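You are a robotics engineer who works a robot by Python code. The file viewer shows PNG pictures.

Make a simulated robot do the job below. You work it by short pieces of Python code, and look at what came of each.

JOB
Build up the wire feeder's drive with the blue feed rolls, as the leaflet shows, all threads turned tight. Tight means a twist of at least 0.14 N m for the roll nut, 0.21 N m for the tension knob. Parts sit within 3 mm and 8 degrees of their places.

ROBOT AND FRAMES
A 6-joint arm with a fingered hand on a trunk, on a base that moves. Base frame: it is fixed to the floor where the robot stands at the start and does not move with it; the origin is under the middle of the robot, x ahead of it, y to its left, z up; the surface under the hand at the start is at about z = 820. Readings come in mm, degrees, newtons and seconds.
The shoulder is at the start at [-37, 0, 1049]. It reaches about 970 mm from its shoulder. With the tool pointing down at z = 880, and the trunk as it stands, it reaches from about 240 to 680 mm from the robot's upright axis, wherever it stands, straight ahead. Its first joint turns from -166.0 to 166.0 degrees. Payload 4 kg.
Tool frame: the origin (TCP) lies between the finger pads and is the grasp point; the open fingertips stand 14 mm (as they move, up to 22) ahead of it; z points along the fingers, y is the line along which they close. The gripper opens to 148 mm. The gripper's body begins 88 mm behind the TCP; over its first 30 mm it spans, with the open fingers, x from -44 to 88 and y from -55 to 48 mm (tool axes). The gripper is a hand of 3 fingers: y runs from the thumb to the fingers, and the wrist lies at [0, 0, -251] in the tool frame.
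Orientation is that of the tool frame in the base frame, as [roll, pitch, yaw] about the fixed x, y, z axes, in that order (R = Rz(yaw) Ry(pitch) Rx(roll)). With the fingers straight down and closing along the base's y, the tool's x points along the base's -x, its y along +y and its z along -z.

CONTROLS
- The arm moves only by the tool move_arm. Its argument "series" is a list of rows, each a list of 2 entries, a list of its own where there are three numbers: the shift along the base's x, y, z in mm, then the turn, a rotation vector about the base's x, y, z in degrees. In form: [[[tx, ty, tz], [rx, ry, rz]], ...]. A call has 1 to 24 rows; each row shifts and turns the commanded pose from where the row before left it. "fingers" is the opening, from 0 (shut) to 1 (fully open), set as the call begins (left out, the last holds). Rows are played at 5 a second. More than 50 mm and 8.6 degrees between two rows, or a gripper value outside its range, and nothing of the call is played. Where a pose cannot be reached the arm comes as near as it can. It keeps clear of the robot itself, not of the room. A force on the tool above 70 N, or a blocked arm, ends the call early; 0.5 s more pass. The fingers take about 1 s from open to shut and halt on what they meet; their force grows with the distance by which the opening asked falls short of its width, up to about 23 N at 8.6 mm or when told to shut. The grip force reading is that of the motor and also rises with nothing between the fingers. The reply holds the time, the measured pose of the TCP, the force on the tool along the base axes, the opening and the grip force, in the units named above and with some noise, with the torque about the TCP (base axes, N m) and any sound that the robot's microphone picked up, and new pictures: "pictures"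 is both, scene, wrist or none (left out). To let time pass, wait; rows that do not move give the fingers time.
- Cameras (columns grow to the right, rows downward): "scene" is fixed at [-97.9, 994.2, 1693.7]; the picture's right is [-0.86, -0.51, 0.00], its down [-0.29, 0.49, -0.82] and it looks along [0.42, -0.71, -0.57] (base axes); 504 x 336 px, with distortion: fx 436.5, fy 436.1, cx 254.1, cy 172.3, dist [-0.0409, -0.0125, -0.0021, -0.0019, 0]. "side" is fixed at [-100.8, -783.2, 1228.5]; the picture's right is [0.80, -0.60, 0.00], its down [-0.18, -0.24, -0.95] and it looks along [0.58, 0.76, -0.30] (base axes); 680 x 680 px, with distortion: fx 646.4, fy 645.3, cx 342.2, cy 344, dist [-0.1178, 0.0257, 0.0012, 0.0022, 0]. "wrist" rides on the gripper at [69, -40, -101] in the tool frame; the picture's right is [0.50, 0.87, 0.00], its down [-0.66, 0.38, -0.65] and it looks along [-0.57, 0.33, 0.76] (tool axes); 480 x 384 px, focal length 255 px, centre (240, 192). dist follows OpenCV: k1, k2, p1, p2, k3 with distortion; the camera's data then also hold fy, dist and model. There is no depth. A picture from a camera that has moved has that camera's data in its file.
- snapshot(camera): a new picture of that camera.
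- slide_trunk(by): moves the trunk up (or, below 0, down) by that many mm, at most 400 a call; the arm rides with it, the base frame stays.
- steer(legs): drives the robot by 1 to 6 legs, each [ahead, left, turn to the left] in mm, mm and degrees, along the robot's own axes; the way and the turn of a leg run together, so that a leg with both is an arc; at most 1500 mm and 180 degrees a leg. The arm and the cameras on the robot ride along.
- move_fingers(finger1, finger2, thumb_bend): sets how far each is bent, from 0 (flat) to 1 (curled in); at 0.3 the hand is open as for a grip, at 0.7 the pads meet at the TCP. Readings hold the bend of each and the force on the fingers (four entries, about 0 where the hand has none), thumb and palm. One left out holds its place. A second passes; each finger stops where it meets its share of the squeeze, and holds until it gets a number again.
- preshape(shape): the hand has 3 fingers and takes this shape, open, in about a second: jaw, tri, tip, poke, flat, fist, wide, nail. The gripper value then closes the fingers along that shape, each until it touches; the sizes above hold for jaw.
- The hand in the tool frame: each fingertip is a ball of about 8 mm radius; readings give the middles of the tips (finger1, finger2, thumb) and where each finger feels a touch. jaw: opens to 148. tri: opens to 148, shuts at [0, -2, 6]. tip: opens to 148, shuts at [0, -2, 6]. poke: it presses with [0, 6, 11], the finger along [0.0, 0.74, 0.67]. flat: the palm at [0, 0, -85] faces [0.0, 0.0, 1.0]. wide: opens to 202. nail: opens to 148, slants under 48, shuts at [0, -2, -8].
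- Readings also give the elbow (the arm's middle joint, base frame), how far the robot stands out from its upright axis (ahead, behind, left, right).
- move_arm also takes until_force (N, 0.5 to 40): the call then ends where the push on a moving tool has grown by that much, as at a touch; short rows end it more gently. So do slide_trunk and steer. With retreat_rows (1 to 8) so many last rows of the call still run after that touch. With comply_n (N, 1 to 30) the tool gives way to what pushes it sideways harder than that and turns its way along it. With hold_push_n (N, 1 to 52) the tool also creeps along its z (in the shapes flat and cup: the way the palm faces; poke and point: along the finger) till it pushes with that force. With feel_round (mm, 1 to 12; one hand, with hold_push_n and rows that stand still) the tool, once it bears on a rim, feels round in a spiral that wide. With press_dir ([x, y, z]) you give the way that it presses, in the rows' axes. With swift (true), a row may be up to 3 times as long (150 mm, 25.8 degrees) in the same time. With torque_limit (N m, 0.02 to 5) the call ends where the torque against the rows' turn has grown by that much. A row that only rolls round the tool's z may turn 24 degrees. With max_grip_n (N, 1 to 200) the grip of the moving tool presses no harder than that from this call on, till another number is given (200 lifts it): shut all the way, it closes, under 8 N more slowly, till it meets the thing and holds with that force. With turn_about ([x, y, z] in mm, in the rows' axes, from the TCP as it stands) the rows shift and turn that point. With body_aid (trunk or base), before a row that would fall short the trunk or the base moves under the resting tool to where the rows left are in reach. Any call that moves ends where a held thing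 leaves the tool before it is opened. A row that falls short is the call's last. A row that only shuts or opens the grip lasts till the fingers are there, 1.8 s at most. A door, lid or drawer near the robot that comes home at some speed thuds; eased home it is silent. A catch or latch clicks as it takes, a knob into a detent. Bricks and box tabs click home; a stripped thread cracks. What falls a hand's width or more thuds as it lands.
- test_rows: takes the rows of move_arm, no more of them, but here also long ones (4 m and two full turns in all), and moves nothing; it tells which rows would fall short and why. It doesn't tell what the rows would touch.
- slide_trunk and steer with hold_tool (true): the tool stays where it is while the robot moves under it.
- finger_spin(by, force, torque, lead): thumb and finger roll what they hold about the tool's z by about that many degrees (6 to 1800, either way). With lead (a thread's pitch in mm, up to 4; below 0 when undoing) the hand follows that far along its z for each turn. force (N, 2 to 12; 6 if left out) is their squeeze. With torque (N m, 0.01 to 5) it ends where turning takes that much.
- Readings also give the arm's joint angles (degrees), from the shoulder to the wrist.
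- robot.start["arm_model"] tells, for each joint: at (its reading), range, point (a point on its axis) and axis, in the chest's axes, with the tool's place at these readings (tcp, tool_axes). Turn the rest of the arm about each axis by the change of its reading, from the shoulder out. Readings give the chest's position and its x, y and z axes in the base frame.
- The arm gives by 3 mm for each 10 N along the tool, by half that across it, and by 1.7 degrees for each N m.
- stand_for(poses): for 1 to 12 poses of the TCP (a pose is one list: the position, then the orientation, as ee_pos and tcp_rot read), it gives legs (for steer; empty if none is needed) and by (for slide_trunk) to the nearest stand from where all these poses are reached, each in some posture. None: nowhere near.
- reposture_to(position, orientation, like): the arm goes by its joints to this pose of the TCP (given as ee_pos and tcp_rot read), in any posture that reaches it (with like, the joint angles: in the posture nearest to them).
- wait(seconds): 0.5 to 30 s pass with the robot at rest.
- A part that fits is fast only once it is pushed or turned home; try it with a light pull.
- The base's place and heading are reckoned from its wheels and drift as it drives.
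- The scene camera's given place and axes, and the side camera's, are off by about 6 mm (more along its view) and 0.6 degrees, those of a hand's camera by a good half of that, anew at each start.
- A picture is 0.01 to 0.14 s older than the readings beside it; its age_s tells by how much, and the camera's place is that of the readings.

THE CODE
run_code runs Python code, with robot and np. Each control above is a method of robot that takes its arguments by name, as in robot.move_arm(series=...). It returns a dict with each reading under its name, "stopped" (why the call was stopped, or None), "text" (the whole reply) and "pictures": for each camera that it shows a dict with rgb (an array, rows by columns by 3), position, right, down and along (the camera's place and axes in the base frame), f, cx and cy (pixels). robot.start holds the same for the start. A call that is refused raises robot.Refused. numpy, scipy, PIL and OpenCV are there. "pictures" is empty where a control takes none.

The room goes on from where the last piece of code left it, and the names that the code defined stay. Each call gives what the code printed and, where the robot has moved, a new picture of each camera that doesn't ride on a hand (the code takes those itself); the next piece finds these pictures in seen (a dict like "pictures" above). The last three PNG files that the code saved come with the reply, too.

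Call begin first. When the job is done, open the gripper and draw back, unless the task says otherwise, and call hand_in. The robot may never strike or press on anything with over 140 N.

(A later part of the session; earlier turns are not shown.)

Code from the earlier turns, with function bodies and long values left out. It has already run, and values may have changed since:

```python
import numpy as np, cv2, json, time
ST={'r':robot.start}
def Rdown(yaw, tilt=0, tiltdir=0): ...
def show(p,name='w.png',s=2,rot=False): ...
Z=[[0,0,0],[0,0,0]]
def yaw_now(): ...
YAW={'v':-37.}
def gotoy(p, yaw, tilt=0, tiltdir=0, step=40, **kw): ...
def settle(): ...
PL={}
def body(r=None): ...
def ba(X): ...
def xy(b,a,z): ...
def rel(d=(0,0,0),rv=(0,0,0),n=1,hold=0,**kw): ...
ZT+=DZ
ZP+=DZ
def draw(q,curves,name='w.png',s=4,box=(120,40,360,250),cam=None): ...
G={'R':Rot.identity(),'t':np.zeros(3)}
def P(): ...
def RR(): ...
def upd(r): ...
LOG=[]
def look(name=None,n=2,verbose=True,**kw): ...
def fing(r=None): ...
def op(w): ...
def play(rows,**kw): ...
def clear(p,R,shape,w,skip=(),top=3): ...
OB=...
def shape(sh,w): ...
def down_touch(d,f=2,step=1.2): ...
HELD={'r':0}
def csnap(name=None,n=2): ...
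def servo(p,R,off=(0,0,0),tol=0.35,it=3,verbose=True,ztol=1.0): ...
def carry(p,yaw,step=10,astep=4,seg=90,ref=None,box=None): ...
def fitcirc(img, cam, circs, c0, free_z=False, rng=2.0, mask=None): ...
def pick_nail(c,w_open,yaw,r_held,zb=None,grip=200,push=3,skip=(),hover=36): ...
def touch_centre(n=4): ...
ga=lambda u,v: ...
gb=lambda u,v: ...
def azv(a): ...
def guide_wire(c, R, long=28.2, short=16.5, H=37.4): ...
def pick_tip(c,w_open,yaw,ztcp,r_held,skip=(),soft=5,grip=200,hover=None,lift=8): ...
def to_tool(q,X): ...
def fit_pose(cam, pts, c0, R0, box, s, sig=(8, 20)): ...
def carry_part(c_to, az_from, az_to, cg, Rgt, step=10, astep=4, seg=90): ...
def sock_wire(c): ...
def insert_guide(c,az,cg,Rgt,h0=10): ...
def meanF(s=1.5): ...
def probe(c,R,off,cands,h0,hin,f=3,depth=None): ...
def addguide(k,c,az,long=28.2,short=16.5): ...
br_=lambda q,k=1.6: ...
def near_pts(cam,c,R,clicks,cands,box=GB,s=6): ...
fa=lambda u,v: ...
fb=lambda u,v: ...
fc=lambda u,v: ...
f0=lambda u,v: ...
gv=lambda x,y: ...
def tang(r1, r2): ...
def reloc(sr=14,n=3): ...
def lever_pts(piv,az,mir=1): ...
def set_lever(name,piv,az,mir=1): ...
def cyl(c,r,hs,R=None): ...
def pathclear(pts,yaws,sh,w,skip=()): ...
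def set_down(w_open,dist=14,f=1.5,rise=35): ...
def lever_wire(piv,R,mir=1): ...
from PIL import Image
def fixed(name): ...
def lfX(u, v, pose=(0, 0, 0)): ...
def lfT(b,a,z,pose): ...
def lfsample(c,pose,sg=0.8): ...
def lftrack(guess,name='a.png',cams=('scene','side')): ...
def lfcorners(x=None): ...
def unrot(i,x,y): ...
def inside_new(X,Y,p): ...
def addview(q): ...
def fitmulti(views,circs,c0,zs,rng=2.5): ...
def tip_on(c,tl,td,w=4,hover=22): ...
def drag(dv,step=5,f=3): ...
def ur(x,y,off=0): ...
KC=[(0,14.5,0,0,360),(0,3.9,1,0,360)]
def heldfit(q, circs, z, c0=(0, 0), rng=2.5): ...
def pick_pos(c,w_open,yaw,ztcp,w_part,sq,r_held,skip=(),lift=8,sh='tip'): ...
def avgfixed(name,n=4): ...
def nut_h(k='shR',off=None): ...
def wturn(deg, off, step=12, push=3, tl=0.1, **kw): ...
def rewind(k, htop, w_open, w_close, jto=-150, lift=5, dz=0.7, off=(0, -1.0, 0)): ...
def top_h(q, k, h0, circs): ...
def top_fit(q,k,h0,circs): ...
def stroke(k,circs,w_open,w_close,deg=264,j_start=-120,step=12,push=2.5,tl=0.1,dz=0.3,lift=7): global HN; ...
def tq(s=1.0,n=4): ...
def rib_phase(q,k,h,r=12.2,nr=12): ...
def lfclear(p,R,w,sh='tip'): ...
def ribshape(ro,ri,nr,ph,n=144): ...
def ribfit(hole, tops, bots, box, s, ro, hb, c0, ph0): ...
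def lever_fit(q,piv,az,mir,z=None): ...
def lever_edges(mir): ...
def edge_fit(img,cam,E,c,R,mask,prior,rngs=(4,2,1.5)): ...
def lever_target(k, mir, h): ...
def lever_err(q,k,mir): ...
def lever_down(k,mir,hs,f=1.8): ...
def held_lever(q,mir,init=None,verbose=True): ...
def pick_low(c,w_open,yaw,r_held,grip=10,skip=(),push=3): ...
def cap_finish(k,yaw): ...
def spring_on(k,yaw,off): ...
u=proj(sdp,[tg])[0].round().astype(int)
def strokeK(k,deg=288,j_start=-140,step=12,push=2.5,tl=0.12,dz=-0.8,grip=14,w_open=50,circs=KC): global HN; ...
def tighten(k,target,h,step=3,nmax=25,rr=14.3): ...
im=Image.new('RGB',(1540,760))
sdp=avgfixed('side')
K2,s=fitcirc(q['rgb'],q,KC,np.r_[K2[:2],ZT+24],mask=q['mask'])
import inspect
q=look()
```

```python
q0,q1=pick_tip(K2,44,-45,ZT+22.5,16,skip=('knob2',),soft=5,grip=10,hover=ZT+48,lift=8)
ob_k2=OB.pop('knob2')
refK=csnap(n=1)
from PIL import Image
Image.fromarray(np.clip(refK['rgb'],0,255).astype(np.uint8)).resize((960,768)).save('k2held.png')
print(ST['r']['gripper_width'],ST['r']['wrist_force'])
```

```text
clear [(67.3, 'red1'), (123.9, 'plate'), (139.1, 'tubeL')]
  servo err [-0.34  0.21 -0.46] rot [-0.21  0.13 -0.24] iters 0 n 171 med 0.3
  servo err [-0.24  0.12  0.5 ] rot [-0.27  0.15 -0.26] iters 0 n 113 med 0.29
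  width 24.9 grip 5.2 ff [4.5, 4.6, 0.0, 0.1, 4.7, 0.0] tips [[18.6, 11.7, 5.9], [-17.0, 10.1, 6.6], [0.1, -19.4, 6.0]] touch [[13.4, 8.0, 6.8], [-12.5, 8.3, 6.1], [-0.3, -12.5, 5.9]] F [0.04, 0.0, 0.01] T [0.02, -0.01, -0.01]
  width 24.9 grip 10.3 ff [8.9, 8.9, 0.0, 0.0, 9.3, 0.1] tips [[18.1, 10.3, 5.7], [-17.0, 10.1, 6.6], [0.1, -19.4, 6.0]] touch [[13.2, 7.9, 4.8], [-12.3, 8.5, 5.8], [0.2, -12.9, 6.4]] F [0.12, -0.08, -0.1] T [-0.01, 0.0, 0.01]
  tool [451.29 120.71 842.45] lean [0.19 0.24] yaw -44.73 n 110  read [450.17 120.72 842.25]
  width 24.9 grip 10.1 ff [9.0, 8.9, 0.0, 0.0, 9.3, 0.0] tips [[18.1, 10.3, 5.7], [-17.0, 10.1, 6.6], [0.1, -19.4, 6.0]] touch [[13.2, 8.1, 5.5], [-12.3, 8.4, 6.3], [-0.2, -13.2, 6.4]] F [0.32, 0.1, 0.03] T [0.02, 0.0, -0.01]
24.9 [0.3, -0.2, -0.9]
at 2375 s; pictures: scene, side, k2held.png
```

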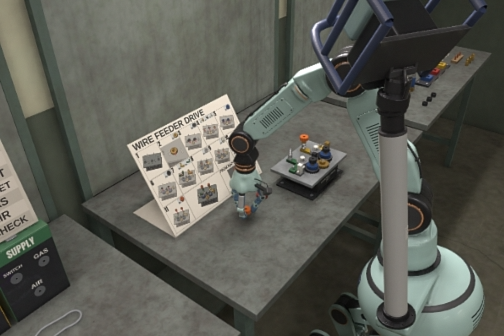

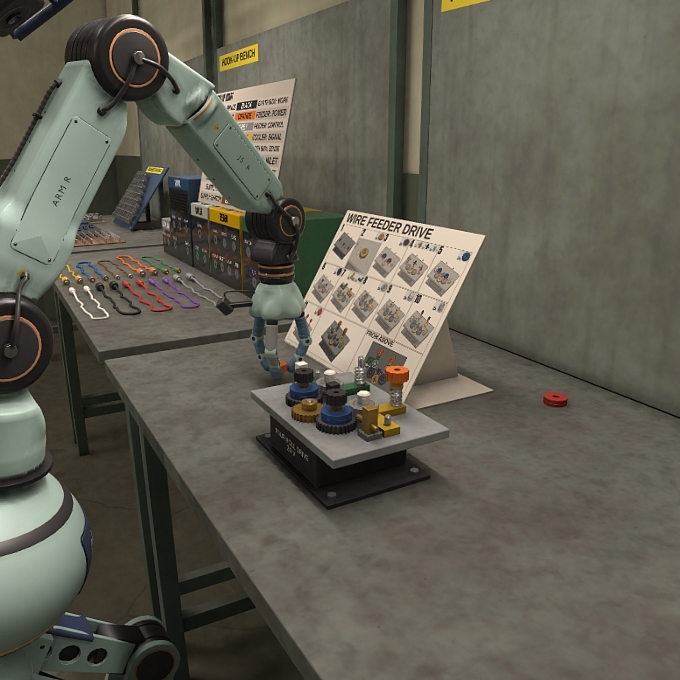

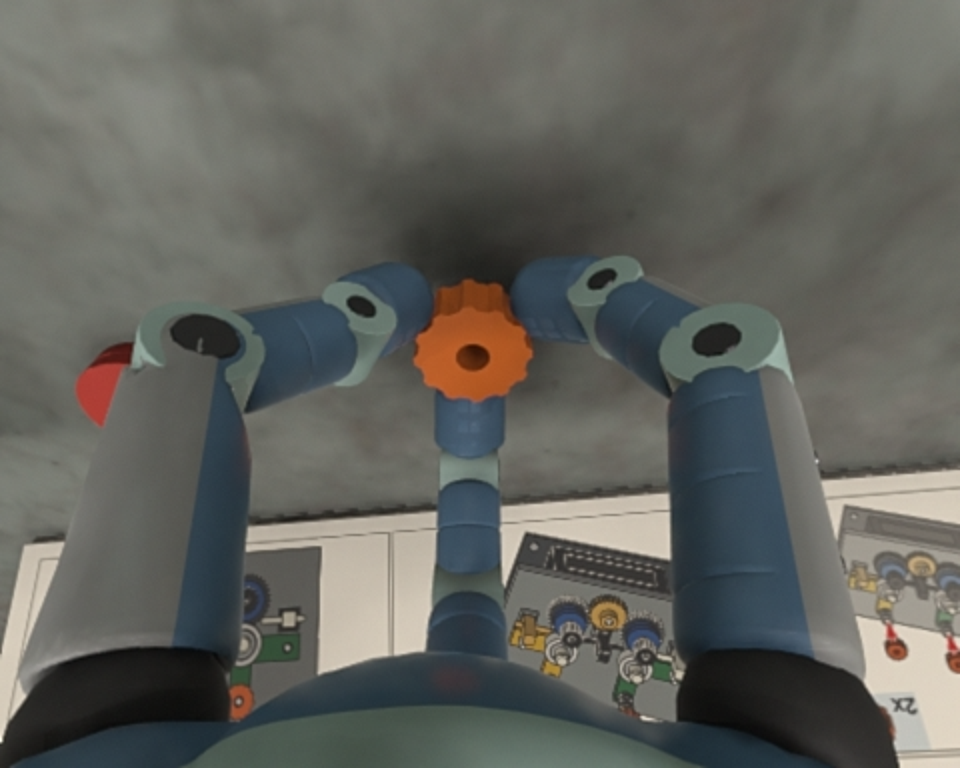

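```python
print(ba(P()), ba(PL['postL']))
p0=P(); pA=np.r_[p0[:2]-np.array([20,15]),ZT+70]; pB=np.r_[410,60,ZP+95]; pC=np.r_[PL['postL'][:2],ZP+92]
print(pathclear([p0,pA,pB,pC],[-45,-45,-35,-12],'tip',28))
```

```text
[432.62 175.59 850.48] [442.22 -77.77 939.91]
(28.3, 'postL')
at 2375 s; pictures: none, as the robot has not moved
```

```python
for p,y in ((pA,-45),(pB,-35),(pC,-12)): print('leaflet',lfclear(p,Rdown(y),28))
box=(205,150,270,205)
carry(pA,-45,ref=refK,box=box); carry(pB,-35,ref=refK,box=box); carry(pC,-15,ref=refK,box=box)
body()
q=look()
zK=to_tool(q1,np.r_[q1['T'][:2],ZT+24])[2]; c,s=heldfit(q,KC,zK); print(zK,c,s)
Image.fromarray(np.clip(q['rgb'],0,255).astype(np.uint8)).resize((960,768)).save('k2over.png')
```

```text
leaflet 103.6
leaflet 163.7
leaflet 129.6
   at [430. 105. 890.] w 24.9 ff 9.0 9.0 9.4  held shift px [0.04 0.01] rot -0.4 cc 0.911
   at [420.  83. 939.] w 24.9 ff 9.0 9.0 9.1  held shift px [0.04 0.04] rot 0.3 cc 0.82
   at [410.  60. 985.] w 24.9 ff 9.0 9.0 9.1  held shift px [-0.04  0.14] rot -0.8 cc 0.756
   at [416.  -4. 984.] w 24.6 ff 9.4 8.9 9.1  held shift px [-0.38  1.07] rot 1.4 cc 0.733
   at [423. -68. 984.] w 24.1 ff 9.8 8.5 8.6  held shift px [-0.87  0.09] rot -1.8 cc 0.657
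   at [ 430. -132.  982.] w 24.0 ff 9.0 9.4 8.9  held shift px [-0.85  0.06] rot -0.5 cc 0.719
{'ee_pos': [432.7, -129.6, 981.5], 'joint angles': [18.9, 5.6, 0.0, 99.4, 3.9, 64.5, -102.3], 'trunk travel left (down, up)': [-149.0, 167.0], 'robot x, y, heading': [35.3, 52.7, -6.5], 'stands out': [472.0, 316.0, 353.0, 260.0], 'chest position': [-27.0, 59.7, 1006.2], 'chest axes': [[0.974, -0.1129, -0.1963], [0.1152, 0.9933, 0.0], [0.195, -0.0227, 0.9805]]} None
  tool [ 431.72 -131.92  982.35] lean [-0.11 -0.05] yaw -14.67 n 156  read [ 430.83 -131.13  981.65]
-2.0119493347429067 [-0.2   0.7  -2.01] 0.9004172
at 2388 s; pictures: scene, side, k2over.png
```

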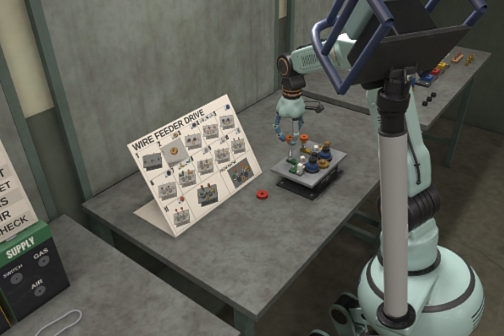

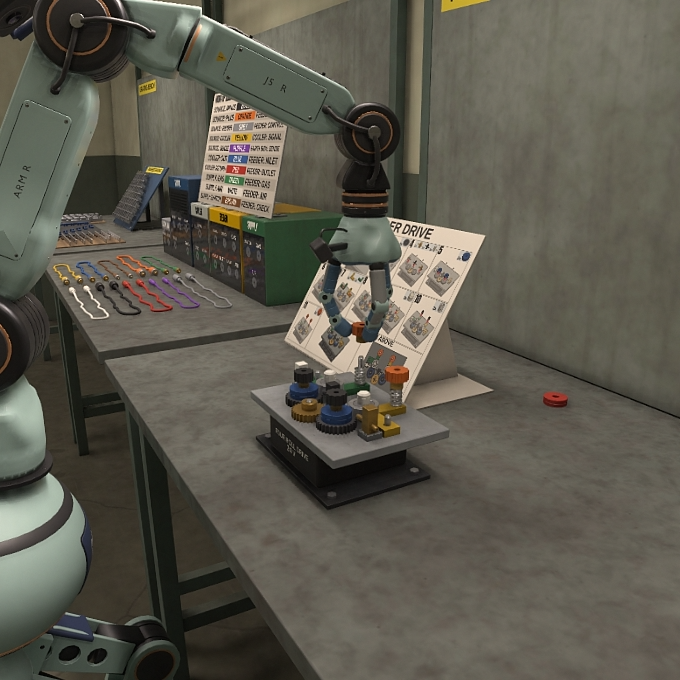

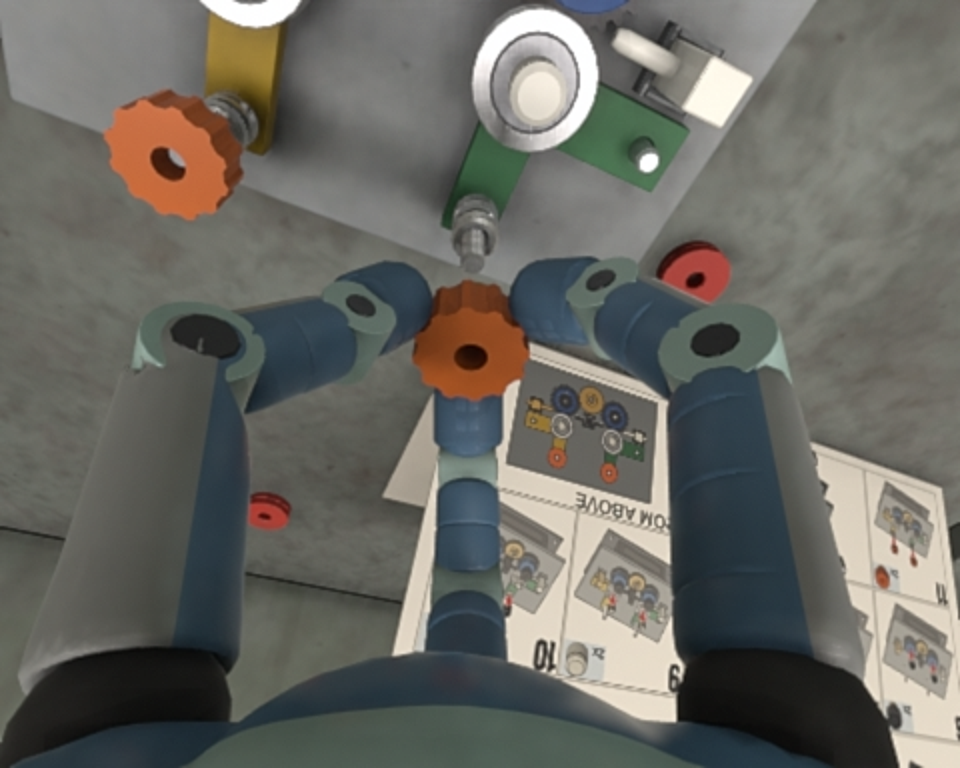

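```python
offK=np.array([c[0],c[1],22.3])
R=Rdown(3); tg=np.r_[PL['postL'][:2],ZP+56]
carry(tg-R.apply(offK),3,step=6)
q=servo(np.r_[PL['postL'][:2],ZP+53],R,off=offK,tol=0.3,it=4,ztol=0.7)
c2,s=heldfit(q,KC,zK); print(c2,s, ST['r']['joint angles'])
Image.fromarray(np.clip(q['rgb'],0,255).astype(np.uint8)).resize((960,768)).save('k2over.png')
nut_h('postL',offK);
```

```text
at [ 429. -133.  969.] w 24.0 ff 9.1 9.2 9.0
  servo err [-0.3  -0.08 -0.54] rot [-0.22  0.19 -0.15] iters 4 n 156 med 0.12
[ 0.1   1.3  -2.01] 0.9064981 [19.2, 6.1, 0.0, 101.6, 4.5, 61.7, -120.9]
  bottom a,b,h [-0.12  0.33 53.52] n 160
at 2391 s; pictures: scene, side, k2over.png
```

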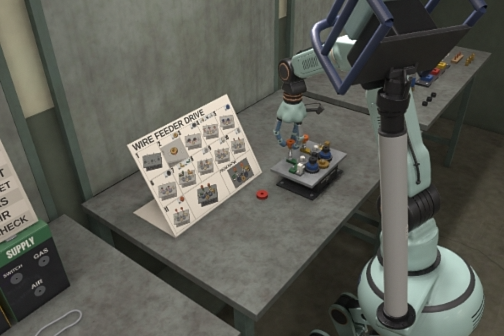

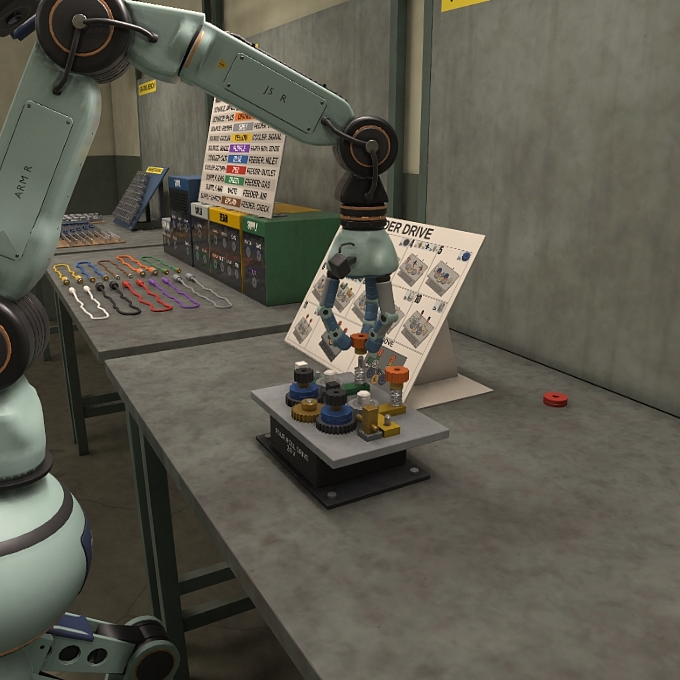

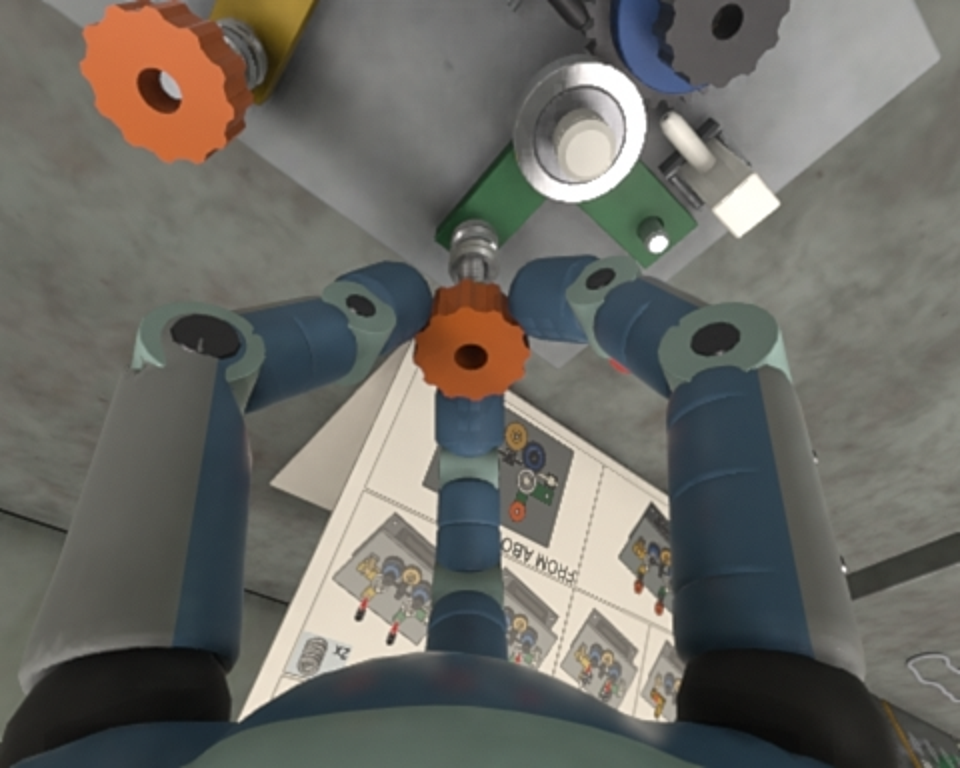

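```python
offK=np.array([0.0,1.05,22.3])
q=servo(np.r_[PL['postL'][:2],ZP+52.5],R,off=offK,tol=0.3,it=3,ztol=0.7)
r=down_touch(20,2.2,step=0.7); print(r['stopped'],r['wrist_force']); fing()
q,e=nut_h('postL',offK)
c2,s=heldfit(q,KC,zK); print(c2,s)
Image.fromarray(np.clip(q['rgb'],0,255).astype(np.uint8)).resize((960,768)).save('k2over.png')
```

```text
servo err [ 1.03  0.1  -0.76] rot [-0.23  0.22 -0.15] iters 3 n 154 med 0.13
STOPPED stopped in row 11: the force on the tool changed by as much as was asked; the commanded pose now lies on the row's line, as far along as the tool got
stopped in row 11: the force on the tool changed by as much as was asked; the commanded pose now lies on the row's line, as far along as the tool got [0.3, 1.1, -0.1]
  width 24.0 grip 10.0 ff [8.9, 9.7, 0.1, 0.1, 8.7, 0.1] tips [[18.3, 11.6, 4.9], [-16.7, 9.7, 5.7], [0.1, -19.4, 6.0]] touch [[13.2, 8.2, 4.7], [-12.7, 7.4, 6.1], [0.2, -14.1, 5.9]] F [0.3, 1.1, -0.1] T [-0.02, -0.04, 0.0]
  bottom a,b,h [ 0.03 -0.02 46.87] n 133
[ 0.1   1.3  -2.01] 0.9241656
at 2396 s; pictures: scene, side, k2over.png
```

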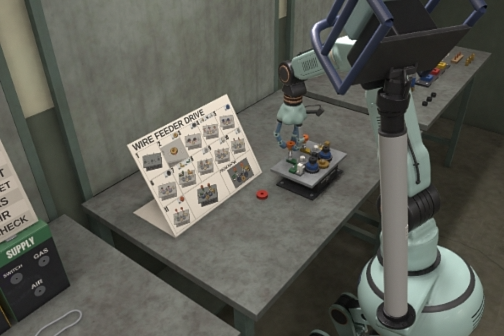

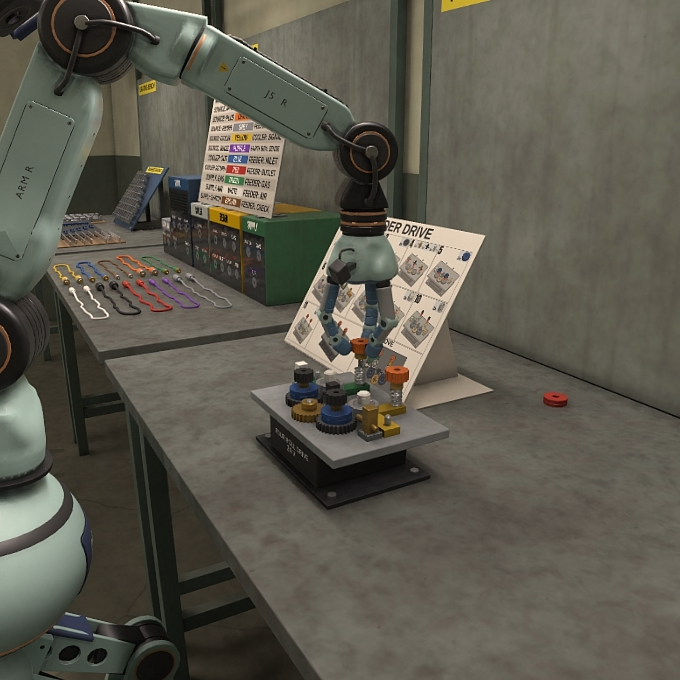

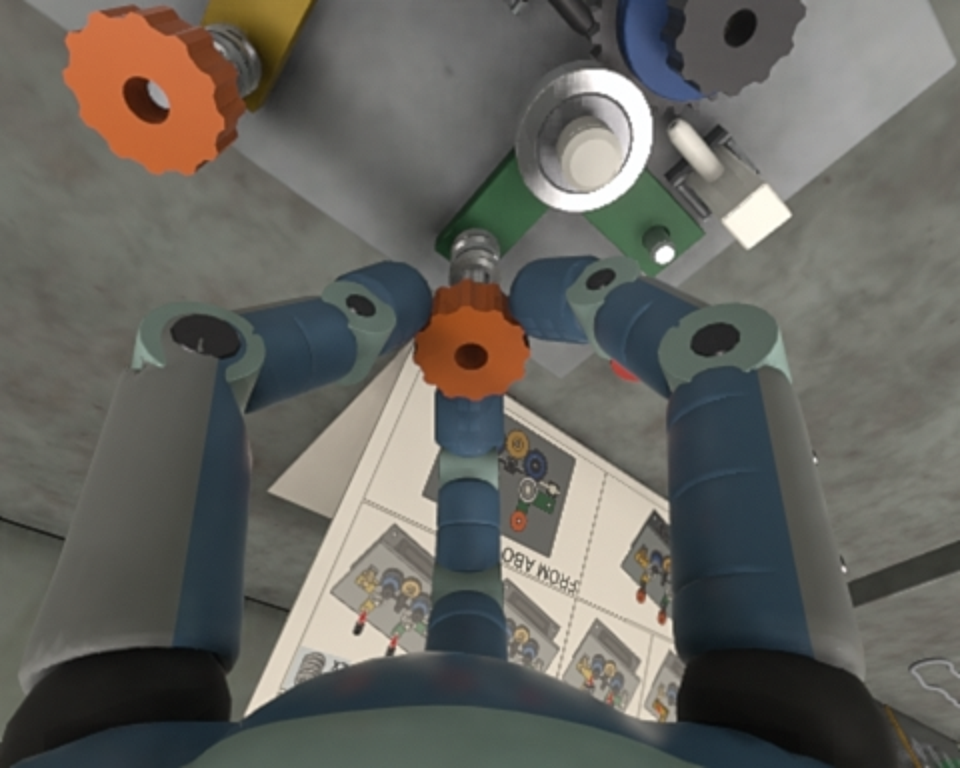

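```python
r=down_touch(12,2.5,step=0.7); print(r['stopped'],r['wrist_force']); fing()
q,e=nut_h('postL',offK)
c2,s=heldfit(q,KC,zK); print(c2,s)
print(upd(robot.wait(seconds=1.0))['wrist_force'])
```

```text
STOPPED stopped in row 14: the force on the tool changed by as much as was asked; the commanded pose now lies on the row's line, as far along as the tool got
stopped in row 14: the force on the tool changed by as much as was asked; the commanded pose now lies on the row's line, as far along as the tool got [0.5, 1.3, -0.4]
  width 23.7 grip 10.3 ff [9.0, 9.1, 0.0, 0.0, 9.3, 0.0] tips [[17.9, 10.5, 5.0], [-16.7, 9.7, 5.7], [0.1, -19.4, 6.0]] touch [[13.7, 8.4, 5.4], [-11.6, 7.1, 6.4], [-0.2, -12.3, 5.9]] F [0.5, 1.3, -0.4] T [0.0, 0.02, -0.03]
  bottom a,b,h [-0.41  0.71 37.77] n 119
[ 0.2   1.3  -2.01] 0.884032
[3.4, 1.0, 0.4]
at 2400 s; pictures: scene, side
```

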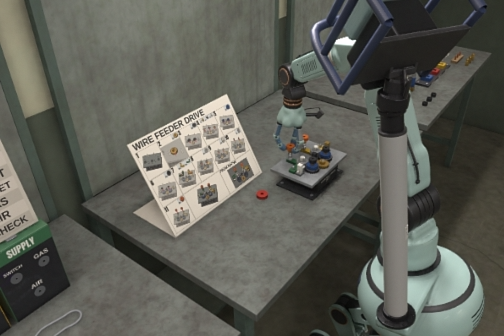

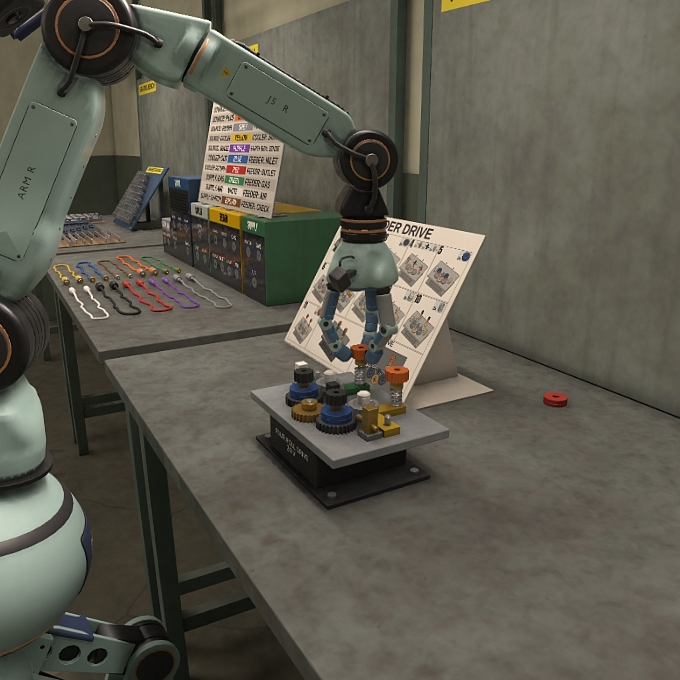

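```python
rel((0.6,0.15,0),n=1,hold=3); print(ST['r']['wrist_force'])
r=play([Z]*3,hold_push_n=3); print(r['wrist_force']); q,e=nut_h('postL',offK)
r=wturn(264,offK,step=12,push=3,tl=0.12); q,e=nut_h('postL',offK); HN=e[2]+24; print(HN); print(LOG[-1][-300:])
Image.fromarray(np.clip(q['rgb'],0,255).astype(np.uint8)).resize((960,768)).save('k2over.png')
```

```text
[0.4, 0.7, -2.0]
[-0.2, 0.9, 4.9]
  bottom a,b,h [-0.45  0.73 37.3 ] n 117
  turned 264.6 j7 143.7 T [0.02, -0.01, 0.06] F [-0.3, 0.8, 2.1] ff [9.5, 10.1, 0.0, 0.0, 9.9, 0.1] None
  bottom a,b,h [-0.56 -0.04 36.22] n 68
60.21856698464728
w a turn about the tool's z of: [30.0, -310.0]
trunk travel left (down, up): [-149.0, 168.0]
robot x, y, heading: [35.3, 52.7, -6.5]
stands out: [491.0, 316.0, 353.0, 260.0]
chest position: [-27.2, 59.8, 1006.2]
chest axes: [[0.974, -0.113, -0.1961], [0.1153, 0.9933, 0.0], [0.1948, -0.0226, 0.9806]]
at 2406 s; pictures: scene, side, k2over.png
```

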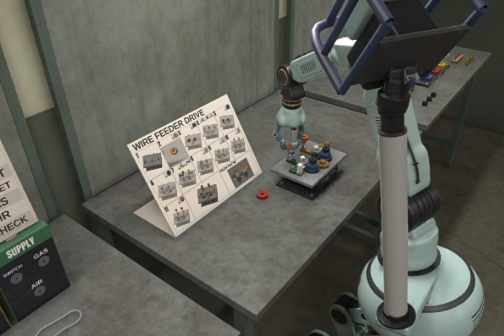

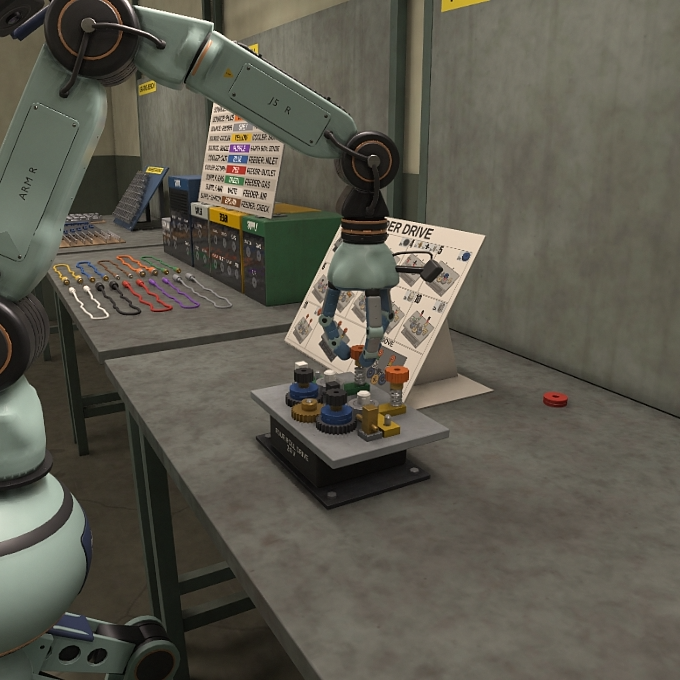

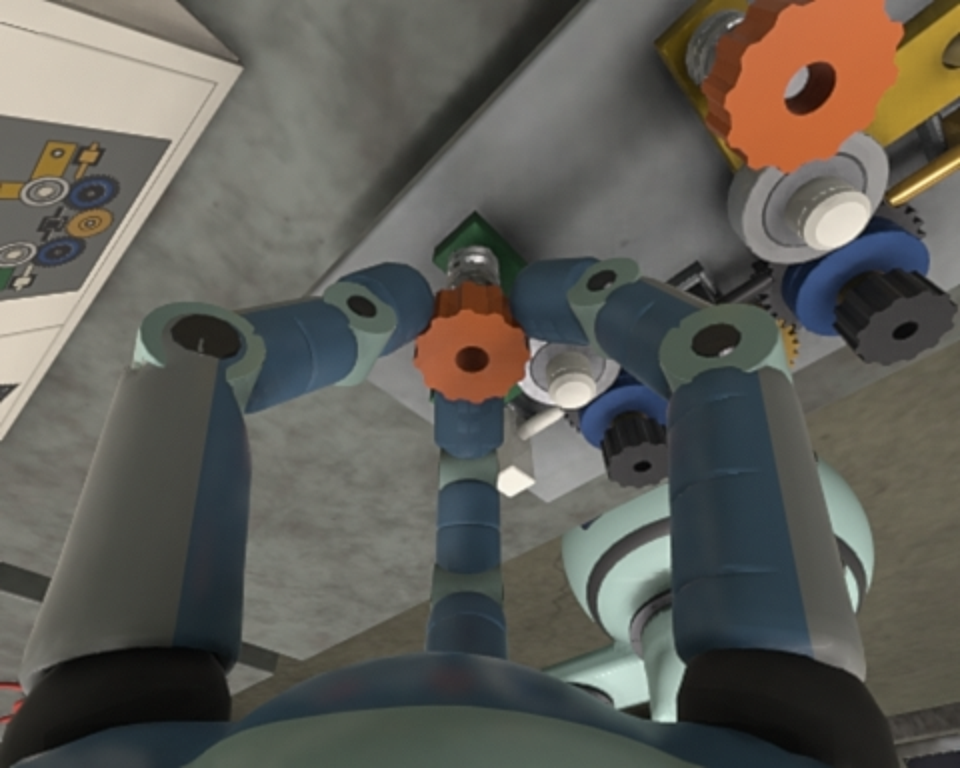

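```python
HN=61.0
for i in range(2):
    q,r=strokeK('postL',step=12,grip=14); HN-=0.9
    if r['stopped']: break
print(HN)
Image.fromarray(np.clip(q['rgb'],0,255).astype(np.uint8)).resize((960,768)).save('k2over.png')
```

```text
top (62.03, 0.13, 1.38)
  turned 287.5 j7 147.8 T [0.03, -0.01, 0.02] F [-0.7, 0.4, 1.2] ff [11.3, 11.3, 0.0, 0.0, 11.8, 0.0] None
top (61.13, 0.0, 1.42)
  turned 288.2 j7 148.6 T [-0.02, 0.03, 0.03] F [-1.3, 0.2, 3.6] ff [10.8, 11.9, 0.0, 0.1, 10.4, 0.0] None
60.230000000000004
at 2435 s; pictures: scene, side, k2over.png
```

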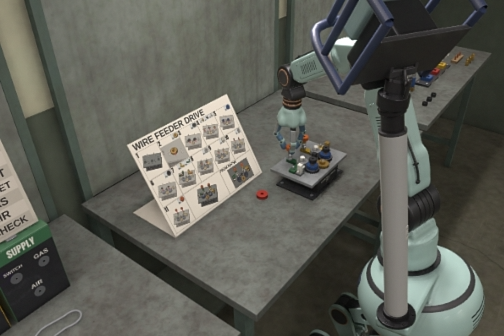

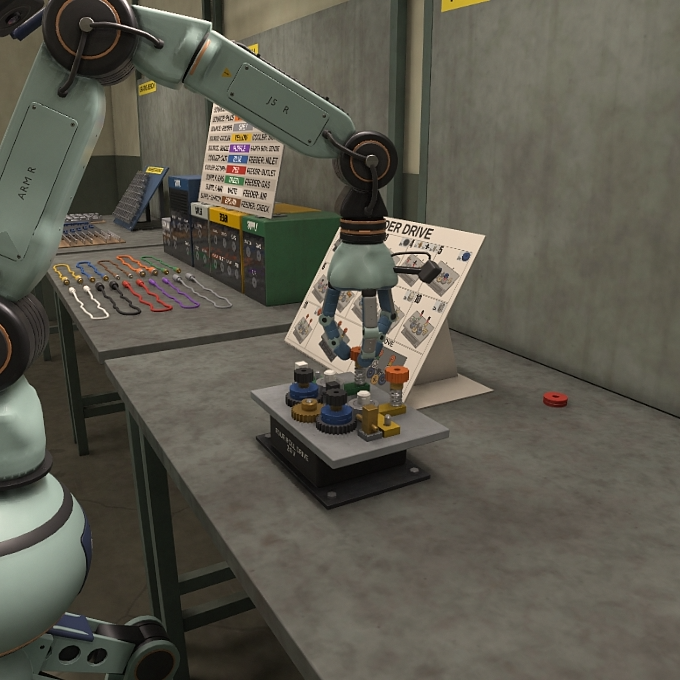

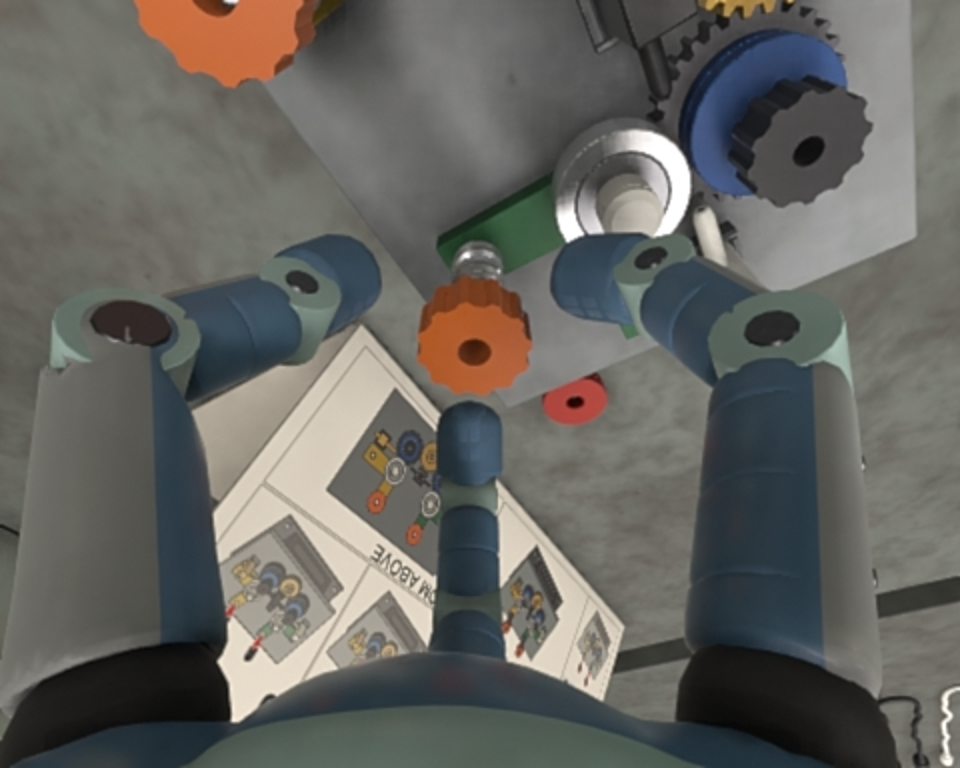

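```python
for i in range(4):
    q,r=strokeK('postL',step=12 if HN>59.8 else 6,grip=16); HN-=0.9
    if r['stopped']: break
print(HN, tq(), [t for t in LOG[-30:] if 'crack' in t])
```

```text
top (60.13, -0.06, 1.42)
  turned 287.8 j7 147.7 T [0.02, -0.02, 0.07] F [-1.0, 2.8, 0.0] ff [13.4, 15.2, 0.0, 0.0, 13.4, 0.1] None
top (59.25, 0.14, 1.43)
  turned 288.2 j7 148.2 T [-0.02, -0.02, 0.06] F [1.0, 0.3, 2.1] ff [14.9, 14.1, 0.0, 0.0, 14.8, 0.0] None
top (58.33, -0.14, 1.44)
STOPPED stopped in row 9: the torque grew by the amount asked; the commanded pose is now the measured one
  turned 48.5 j7 -91.4 T [0.03, 0.0, 0.1] F [0.0, 0.0, 0.2] ff [14.2, 14.6, 0.0, 0.0, 14.6, 0.0] stopped in row 9: the torque grew by the amount asked; the commanded pose is now the measured one
57.43 0.122 []
at 2484 s; pictures: scene, side
```

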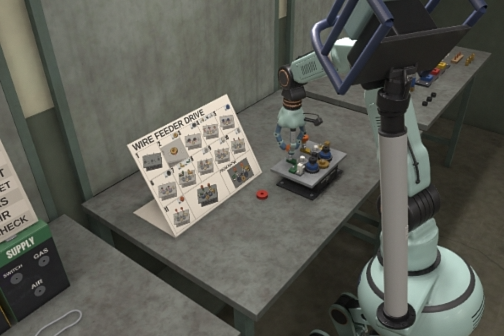

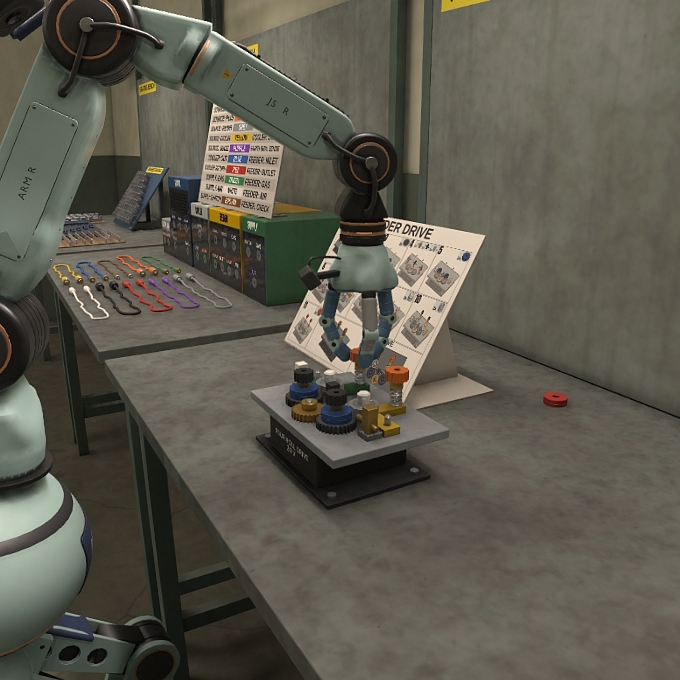

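```python
play([Z]*5,fingers=0.0,max_grip_n=200); fing()
q=tighten('postL',0.315,58,nmax=21)
print(tq(n=8),[t for t in LOG[-100:] if 'crack' in t])
```

```text
width 26.2 grip 23.5 ff [19.3, 19.3, 0.1, 0.1, 19.6, 0.0] tips [[17.5, 10.0, 4.7], [-16.7, 10.1, 4.5], [-0.5, -19.6, 5.0]] touch [[13.3, 7.1, 4.9], [-12.0, 7.8, 5.4], [-0.6, -15.5, 4.6]] F [-1.09, 0.4, 0.39] T [0.01, 0.01, 0.14]
  start 0.115
  j7 -88.8 T 0.133 F [-1.3, 2.3, -0.3] ff [20.7, 19.8, 0.0, 0.0, 19.5, 0.0] rib -1.6
  j7 -85.8 T 0.143 F [-0.1, 1.3, -1.6] ff [19.9, 20.1, 0.0, 0.0, 20.1, 0.0] rib -4.4
  j7 -82.6 T 0.133 F [0.1, 0.9, 0.5] ff [20.0, 20.0, 0.1, 0.1, 20.2, 0.1] rib -7.4
  j7 -79.9 T 0.158 F [0.4, 0.4, -0.1] ff [19.7, 20.2, 0.0, 0.0, 20.0, 0.0] rib -9.6
  j7 -76.7 T 0.18 F [-0.2, -0.3, 0.1] ff [19.7, 20.0, 0.0, 0.0, 20.0, 0.0] rib -12.4
  j7 -74.0 T 0.193 F [0.3, -0.3, -0.8] ff [19.4, 20.2, 0.0, 0.0, 19.8, 0.0] rib -14.6
  j7 -70.8 T 0.195 F [-0.8, 0.1, -0.5] ff [19.3, 20.2, 0.1, 0.0, 19.9, 0.0] rib 12.4
  j7 -67.8 T 0.19 F [0.4, -0.4, 0.5] ff [19.4, 20.2, 0.0, 0.0, 19.8, 0.0] rib 9.4
  j7 -64.8 T 0.207 F [0.3, 0.3, 0.0] ff [19.4, 20.0, 0.0, 0.0, 19.7, 0.1] rib 7.5
  j7 -62.0 T 0.227 F [-0.9, 0.3, 0.3] ff [19.4, 20.3, 0.1, 0.1, 20.8, 0.1] rib 5.6
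  j7 -59.1 T 0.227 F [-0.6, -0.5, 0.1] ff [19.6, 20.3, 0.0, 0.0, 20.9, 0.1] rib 2.8
  j7 -55.7 T 0.255 F [0.0, -0.2, 0.1] ff [19.6, 20.6, 0.1, 0.1, 21.0, 0.1] rib 0.3
  j7 -53.0 T 0.26 F [0.0, 0.8, 0.2] ff [19.4, 20.8, 0.1, 0.1, 20.3, 0.0] rib -2.4
  j7 -49.8 T 0.263 F [0.0, 1.1, 0.5] ff [19.3, 20.9, 0.1, 0.0, 20.2, 0.0] rib -6.9
  j7 -47.1 T 0.268 F [0.1, 0.5, 1.0] ff [19.3, 20.8, 0.0, 0.0, 20.3, 0.0] rib -9.8
  j7 -44.0 T 0.298 F [-0.9, -0.6, 0.0] ff [19.4, 20.8, 0.1, 0.0, 20.5, 0.0] rib -12.5
  j7 -41.0 T 0.302 F [0.4, -0.1, -0.1] ff [19.3, 20.9, 0.1, 0.0, 20.5, 0.0] rib 14.7
  j7 -38.0 T 0.335 F [0.2, -1.1, -1.0] ff [19.4, 20.8, 0.0, 0.1, 20.5, 0.0] rib 13.6
0.328 []
at 2540 s; pictures: scene, side
```

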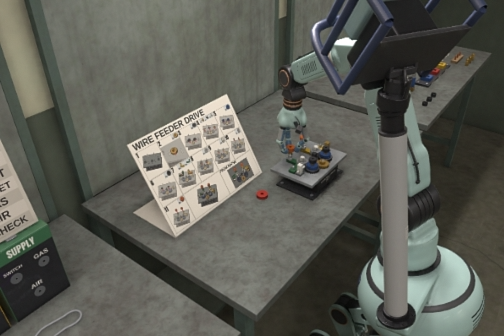

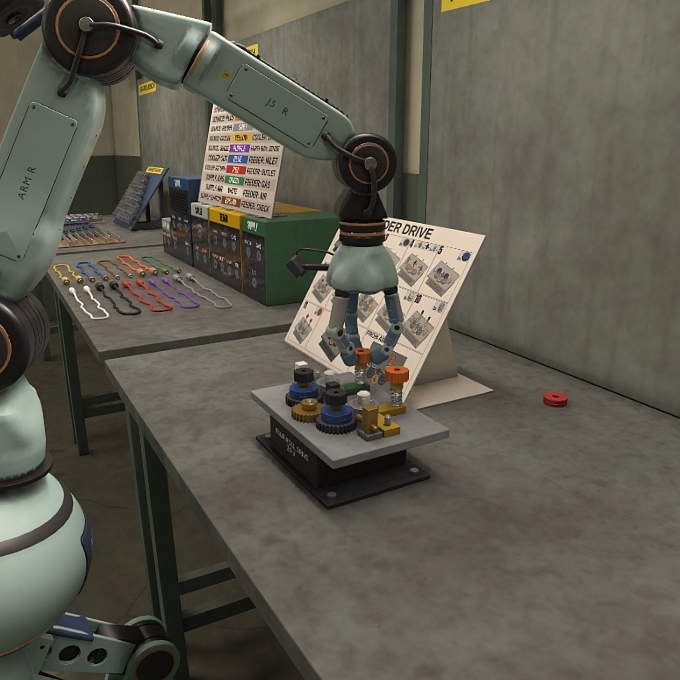

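```python
r=play([Z]*5,fingers=op(50)); fing(); HELD['r']=0
print('zero torque',tq(n=6))
q=look(n=3); print(top_fit(q,'postL',58.2,KC))
rel((0,0,40),n=6)
OB['knobL']=('c',PL['postL'],15.3,ZP+34,ZP+58.5)
ctr=(PL['sockC']+PL['axL']*0.5+PL['axR']*0.5)/2
print(ctr, YAW)
shape('tip',140)
gotoy(np.r_[ctr[0]+25,ctr[1],ZP+125],-30,step=15)
q=look(n=4)
Image.fromarray(np.clip(q['rgb'],0,255).astype(np.uint8)).resize((1440,1152),Image.BICUBIC).save('final1.png')
```

```text
width 49.0 grip 0.1 ff [0.0, 0.0, 0.0, 0.1, 0.0, 0.0] tips [[29.3, 17.1, 6.4], [-28.7, 16.7, 6.3], [0.3, -32.3, 6.6]] touch None F [0.09, 0.07, 0.1] T [-0.01, -0.02, 0.0]
zero torque -0.002
  tool [ 429.38 -131.84  946.88] lean [0.24 0.15] yaw -80.17 n 142  read [ 427.73 -132.02  946.05]
(58.08, 0.2, 1.31)
[ 366.3  -167.16  909.72] {'v': -79.74697209050123}
  tool [ 391.51 -166.5  1016.42] lean [-0.01 -0.01] yaw -29.91 n 217  read [ 390.54 -167.23 1015.45]
at 2550 s; pictures: scene, side, final1.png
```

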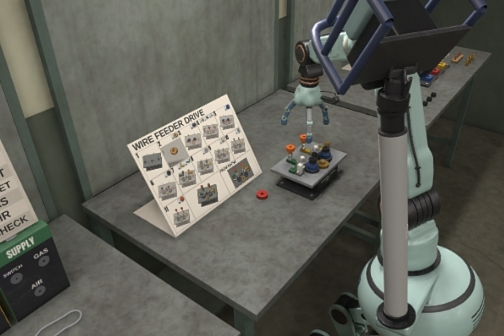

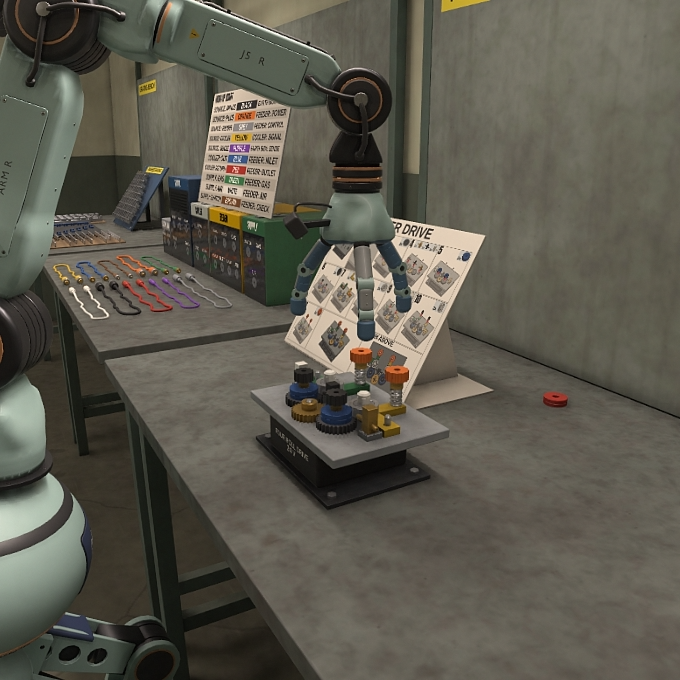

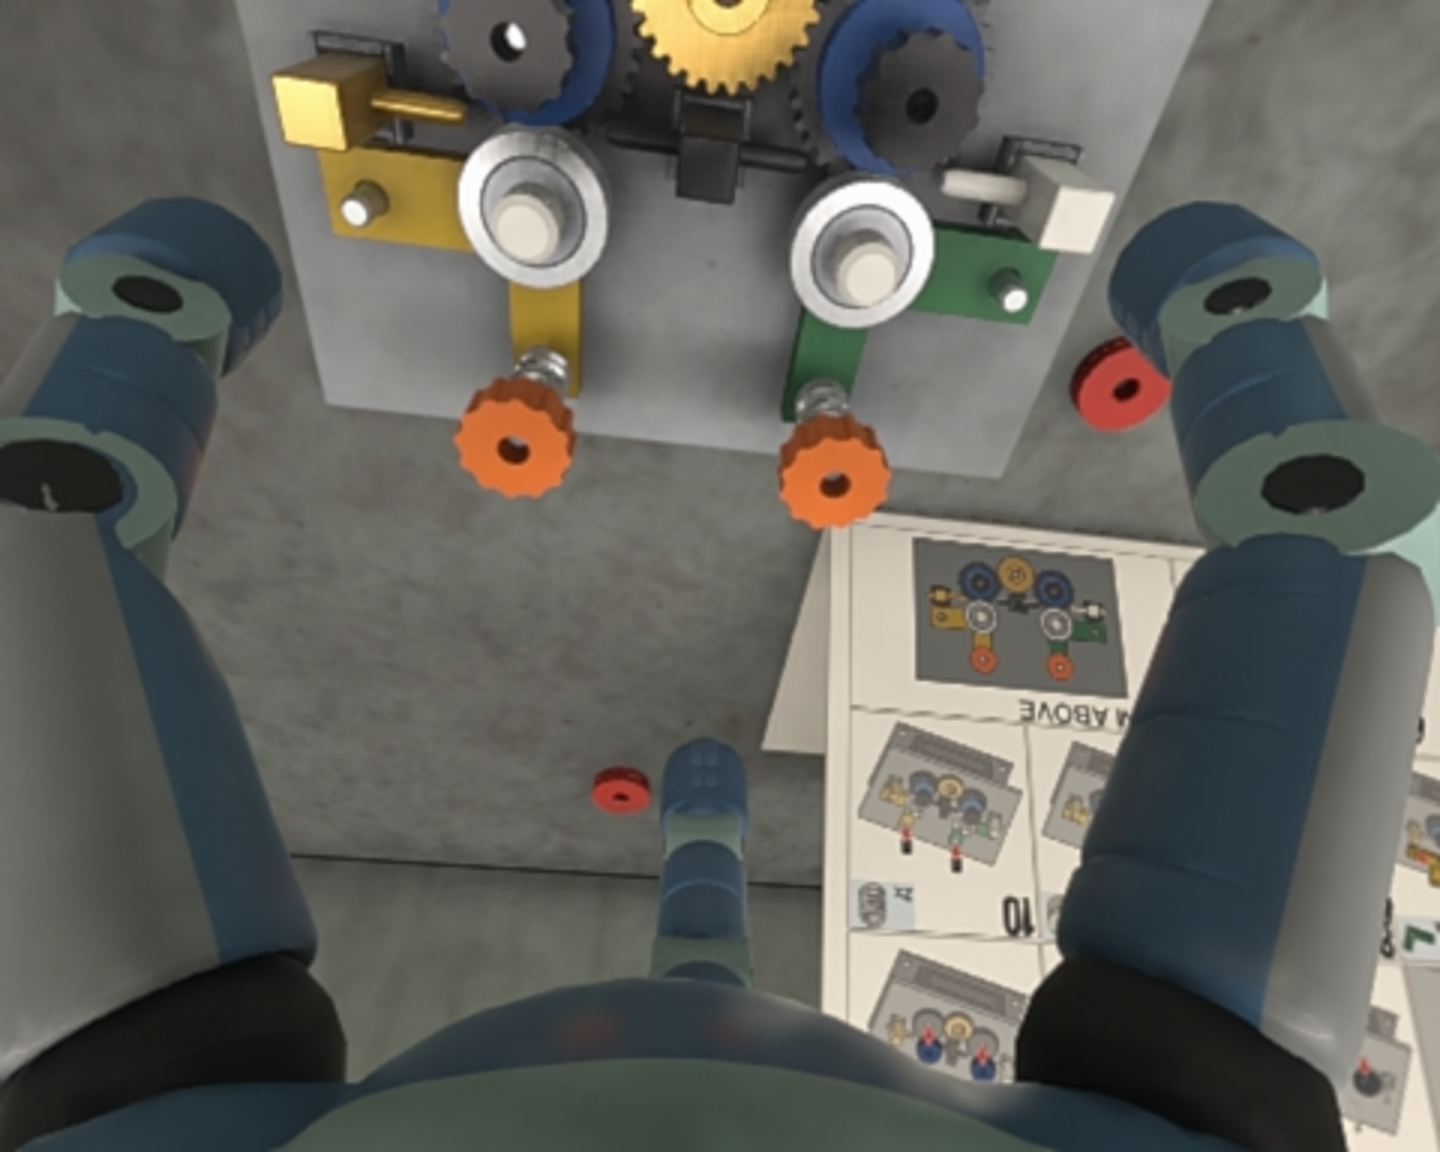

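```python
gotoy(np.r_[ctr[0]-45,ctr[1]+5,ZP+105],-36,step=15)
qa=look(n=4)
Image.fromarray(np.clip(qa['rgb'],0,255).astype(np.uint8)).resize((1440,1152),Image.BICUBIC).save('final2.png')
S=avgfixed('side')
print(type(S), S.keys() if hasattr(S,'keys') else None)
Image.fromarray(np.clip(S['rgb'],0,255).astype(np.uint8)).crop((245,335,455,475)).resize((1470,980),Image.BICUBIC).save('final_side.png')
body()
```

```text
tool [ 321.23 -162.9   995.26] lean [ 0.19 -0.18] yaw -35.97 n 162  read [ 321.05 -162.45  995.05]
<class 'dict'> dict_keys(['position', 'right', 'down', 'along', 'f', 'cx', 'cy', 'fy', 'dist', 'model', 'age_s', 'rgb'])
{'ee_pos': [323.0, -161.2, 994.9], 'joint angles': [31.9, -6.1, 0.0, 113.7, 6.6, 62.6, -95.2], 'trunk travel left (down, up)': [-149.0, 167.0], 'robot x, y, heading': [35.3, 52.8, -6.5], 'stands out': [394.0, 316.0, 353.0, 261.0], 'chest position': [-27.0, 59.8, 1006.2], 'chest axes': [[0.974, -0.113, -0.1963], [0.1152, 0.9933, 0.0], [0.195, -0.0226, 0.9805]]} None
at 2552 s; pictures: scene, side, final2.png, final_side.png
```

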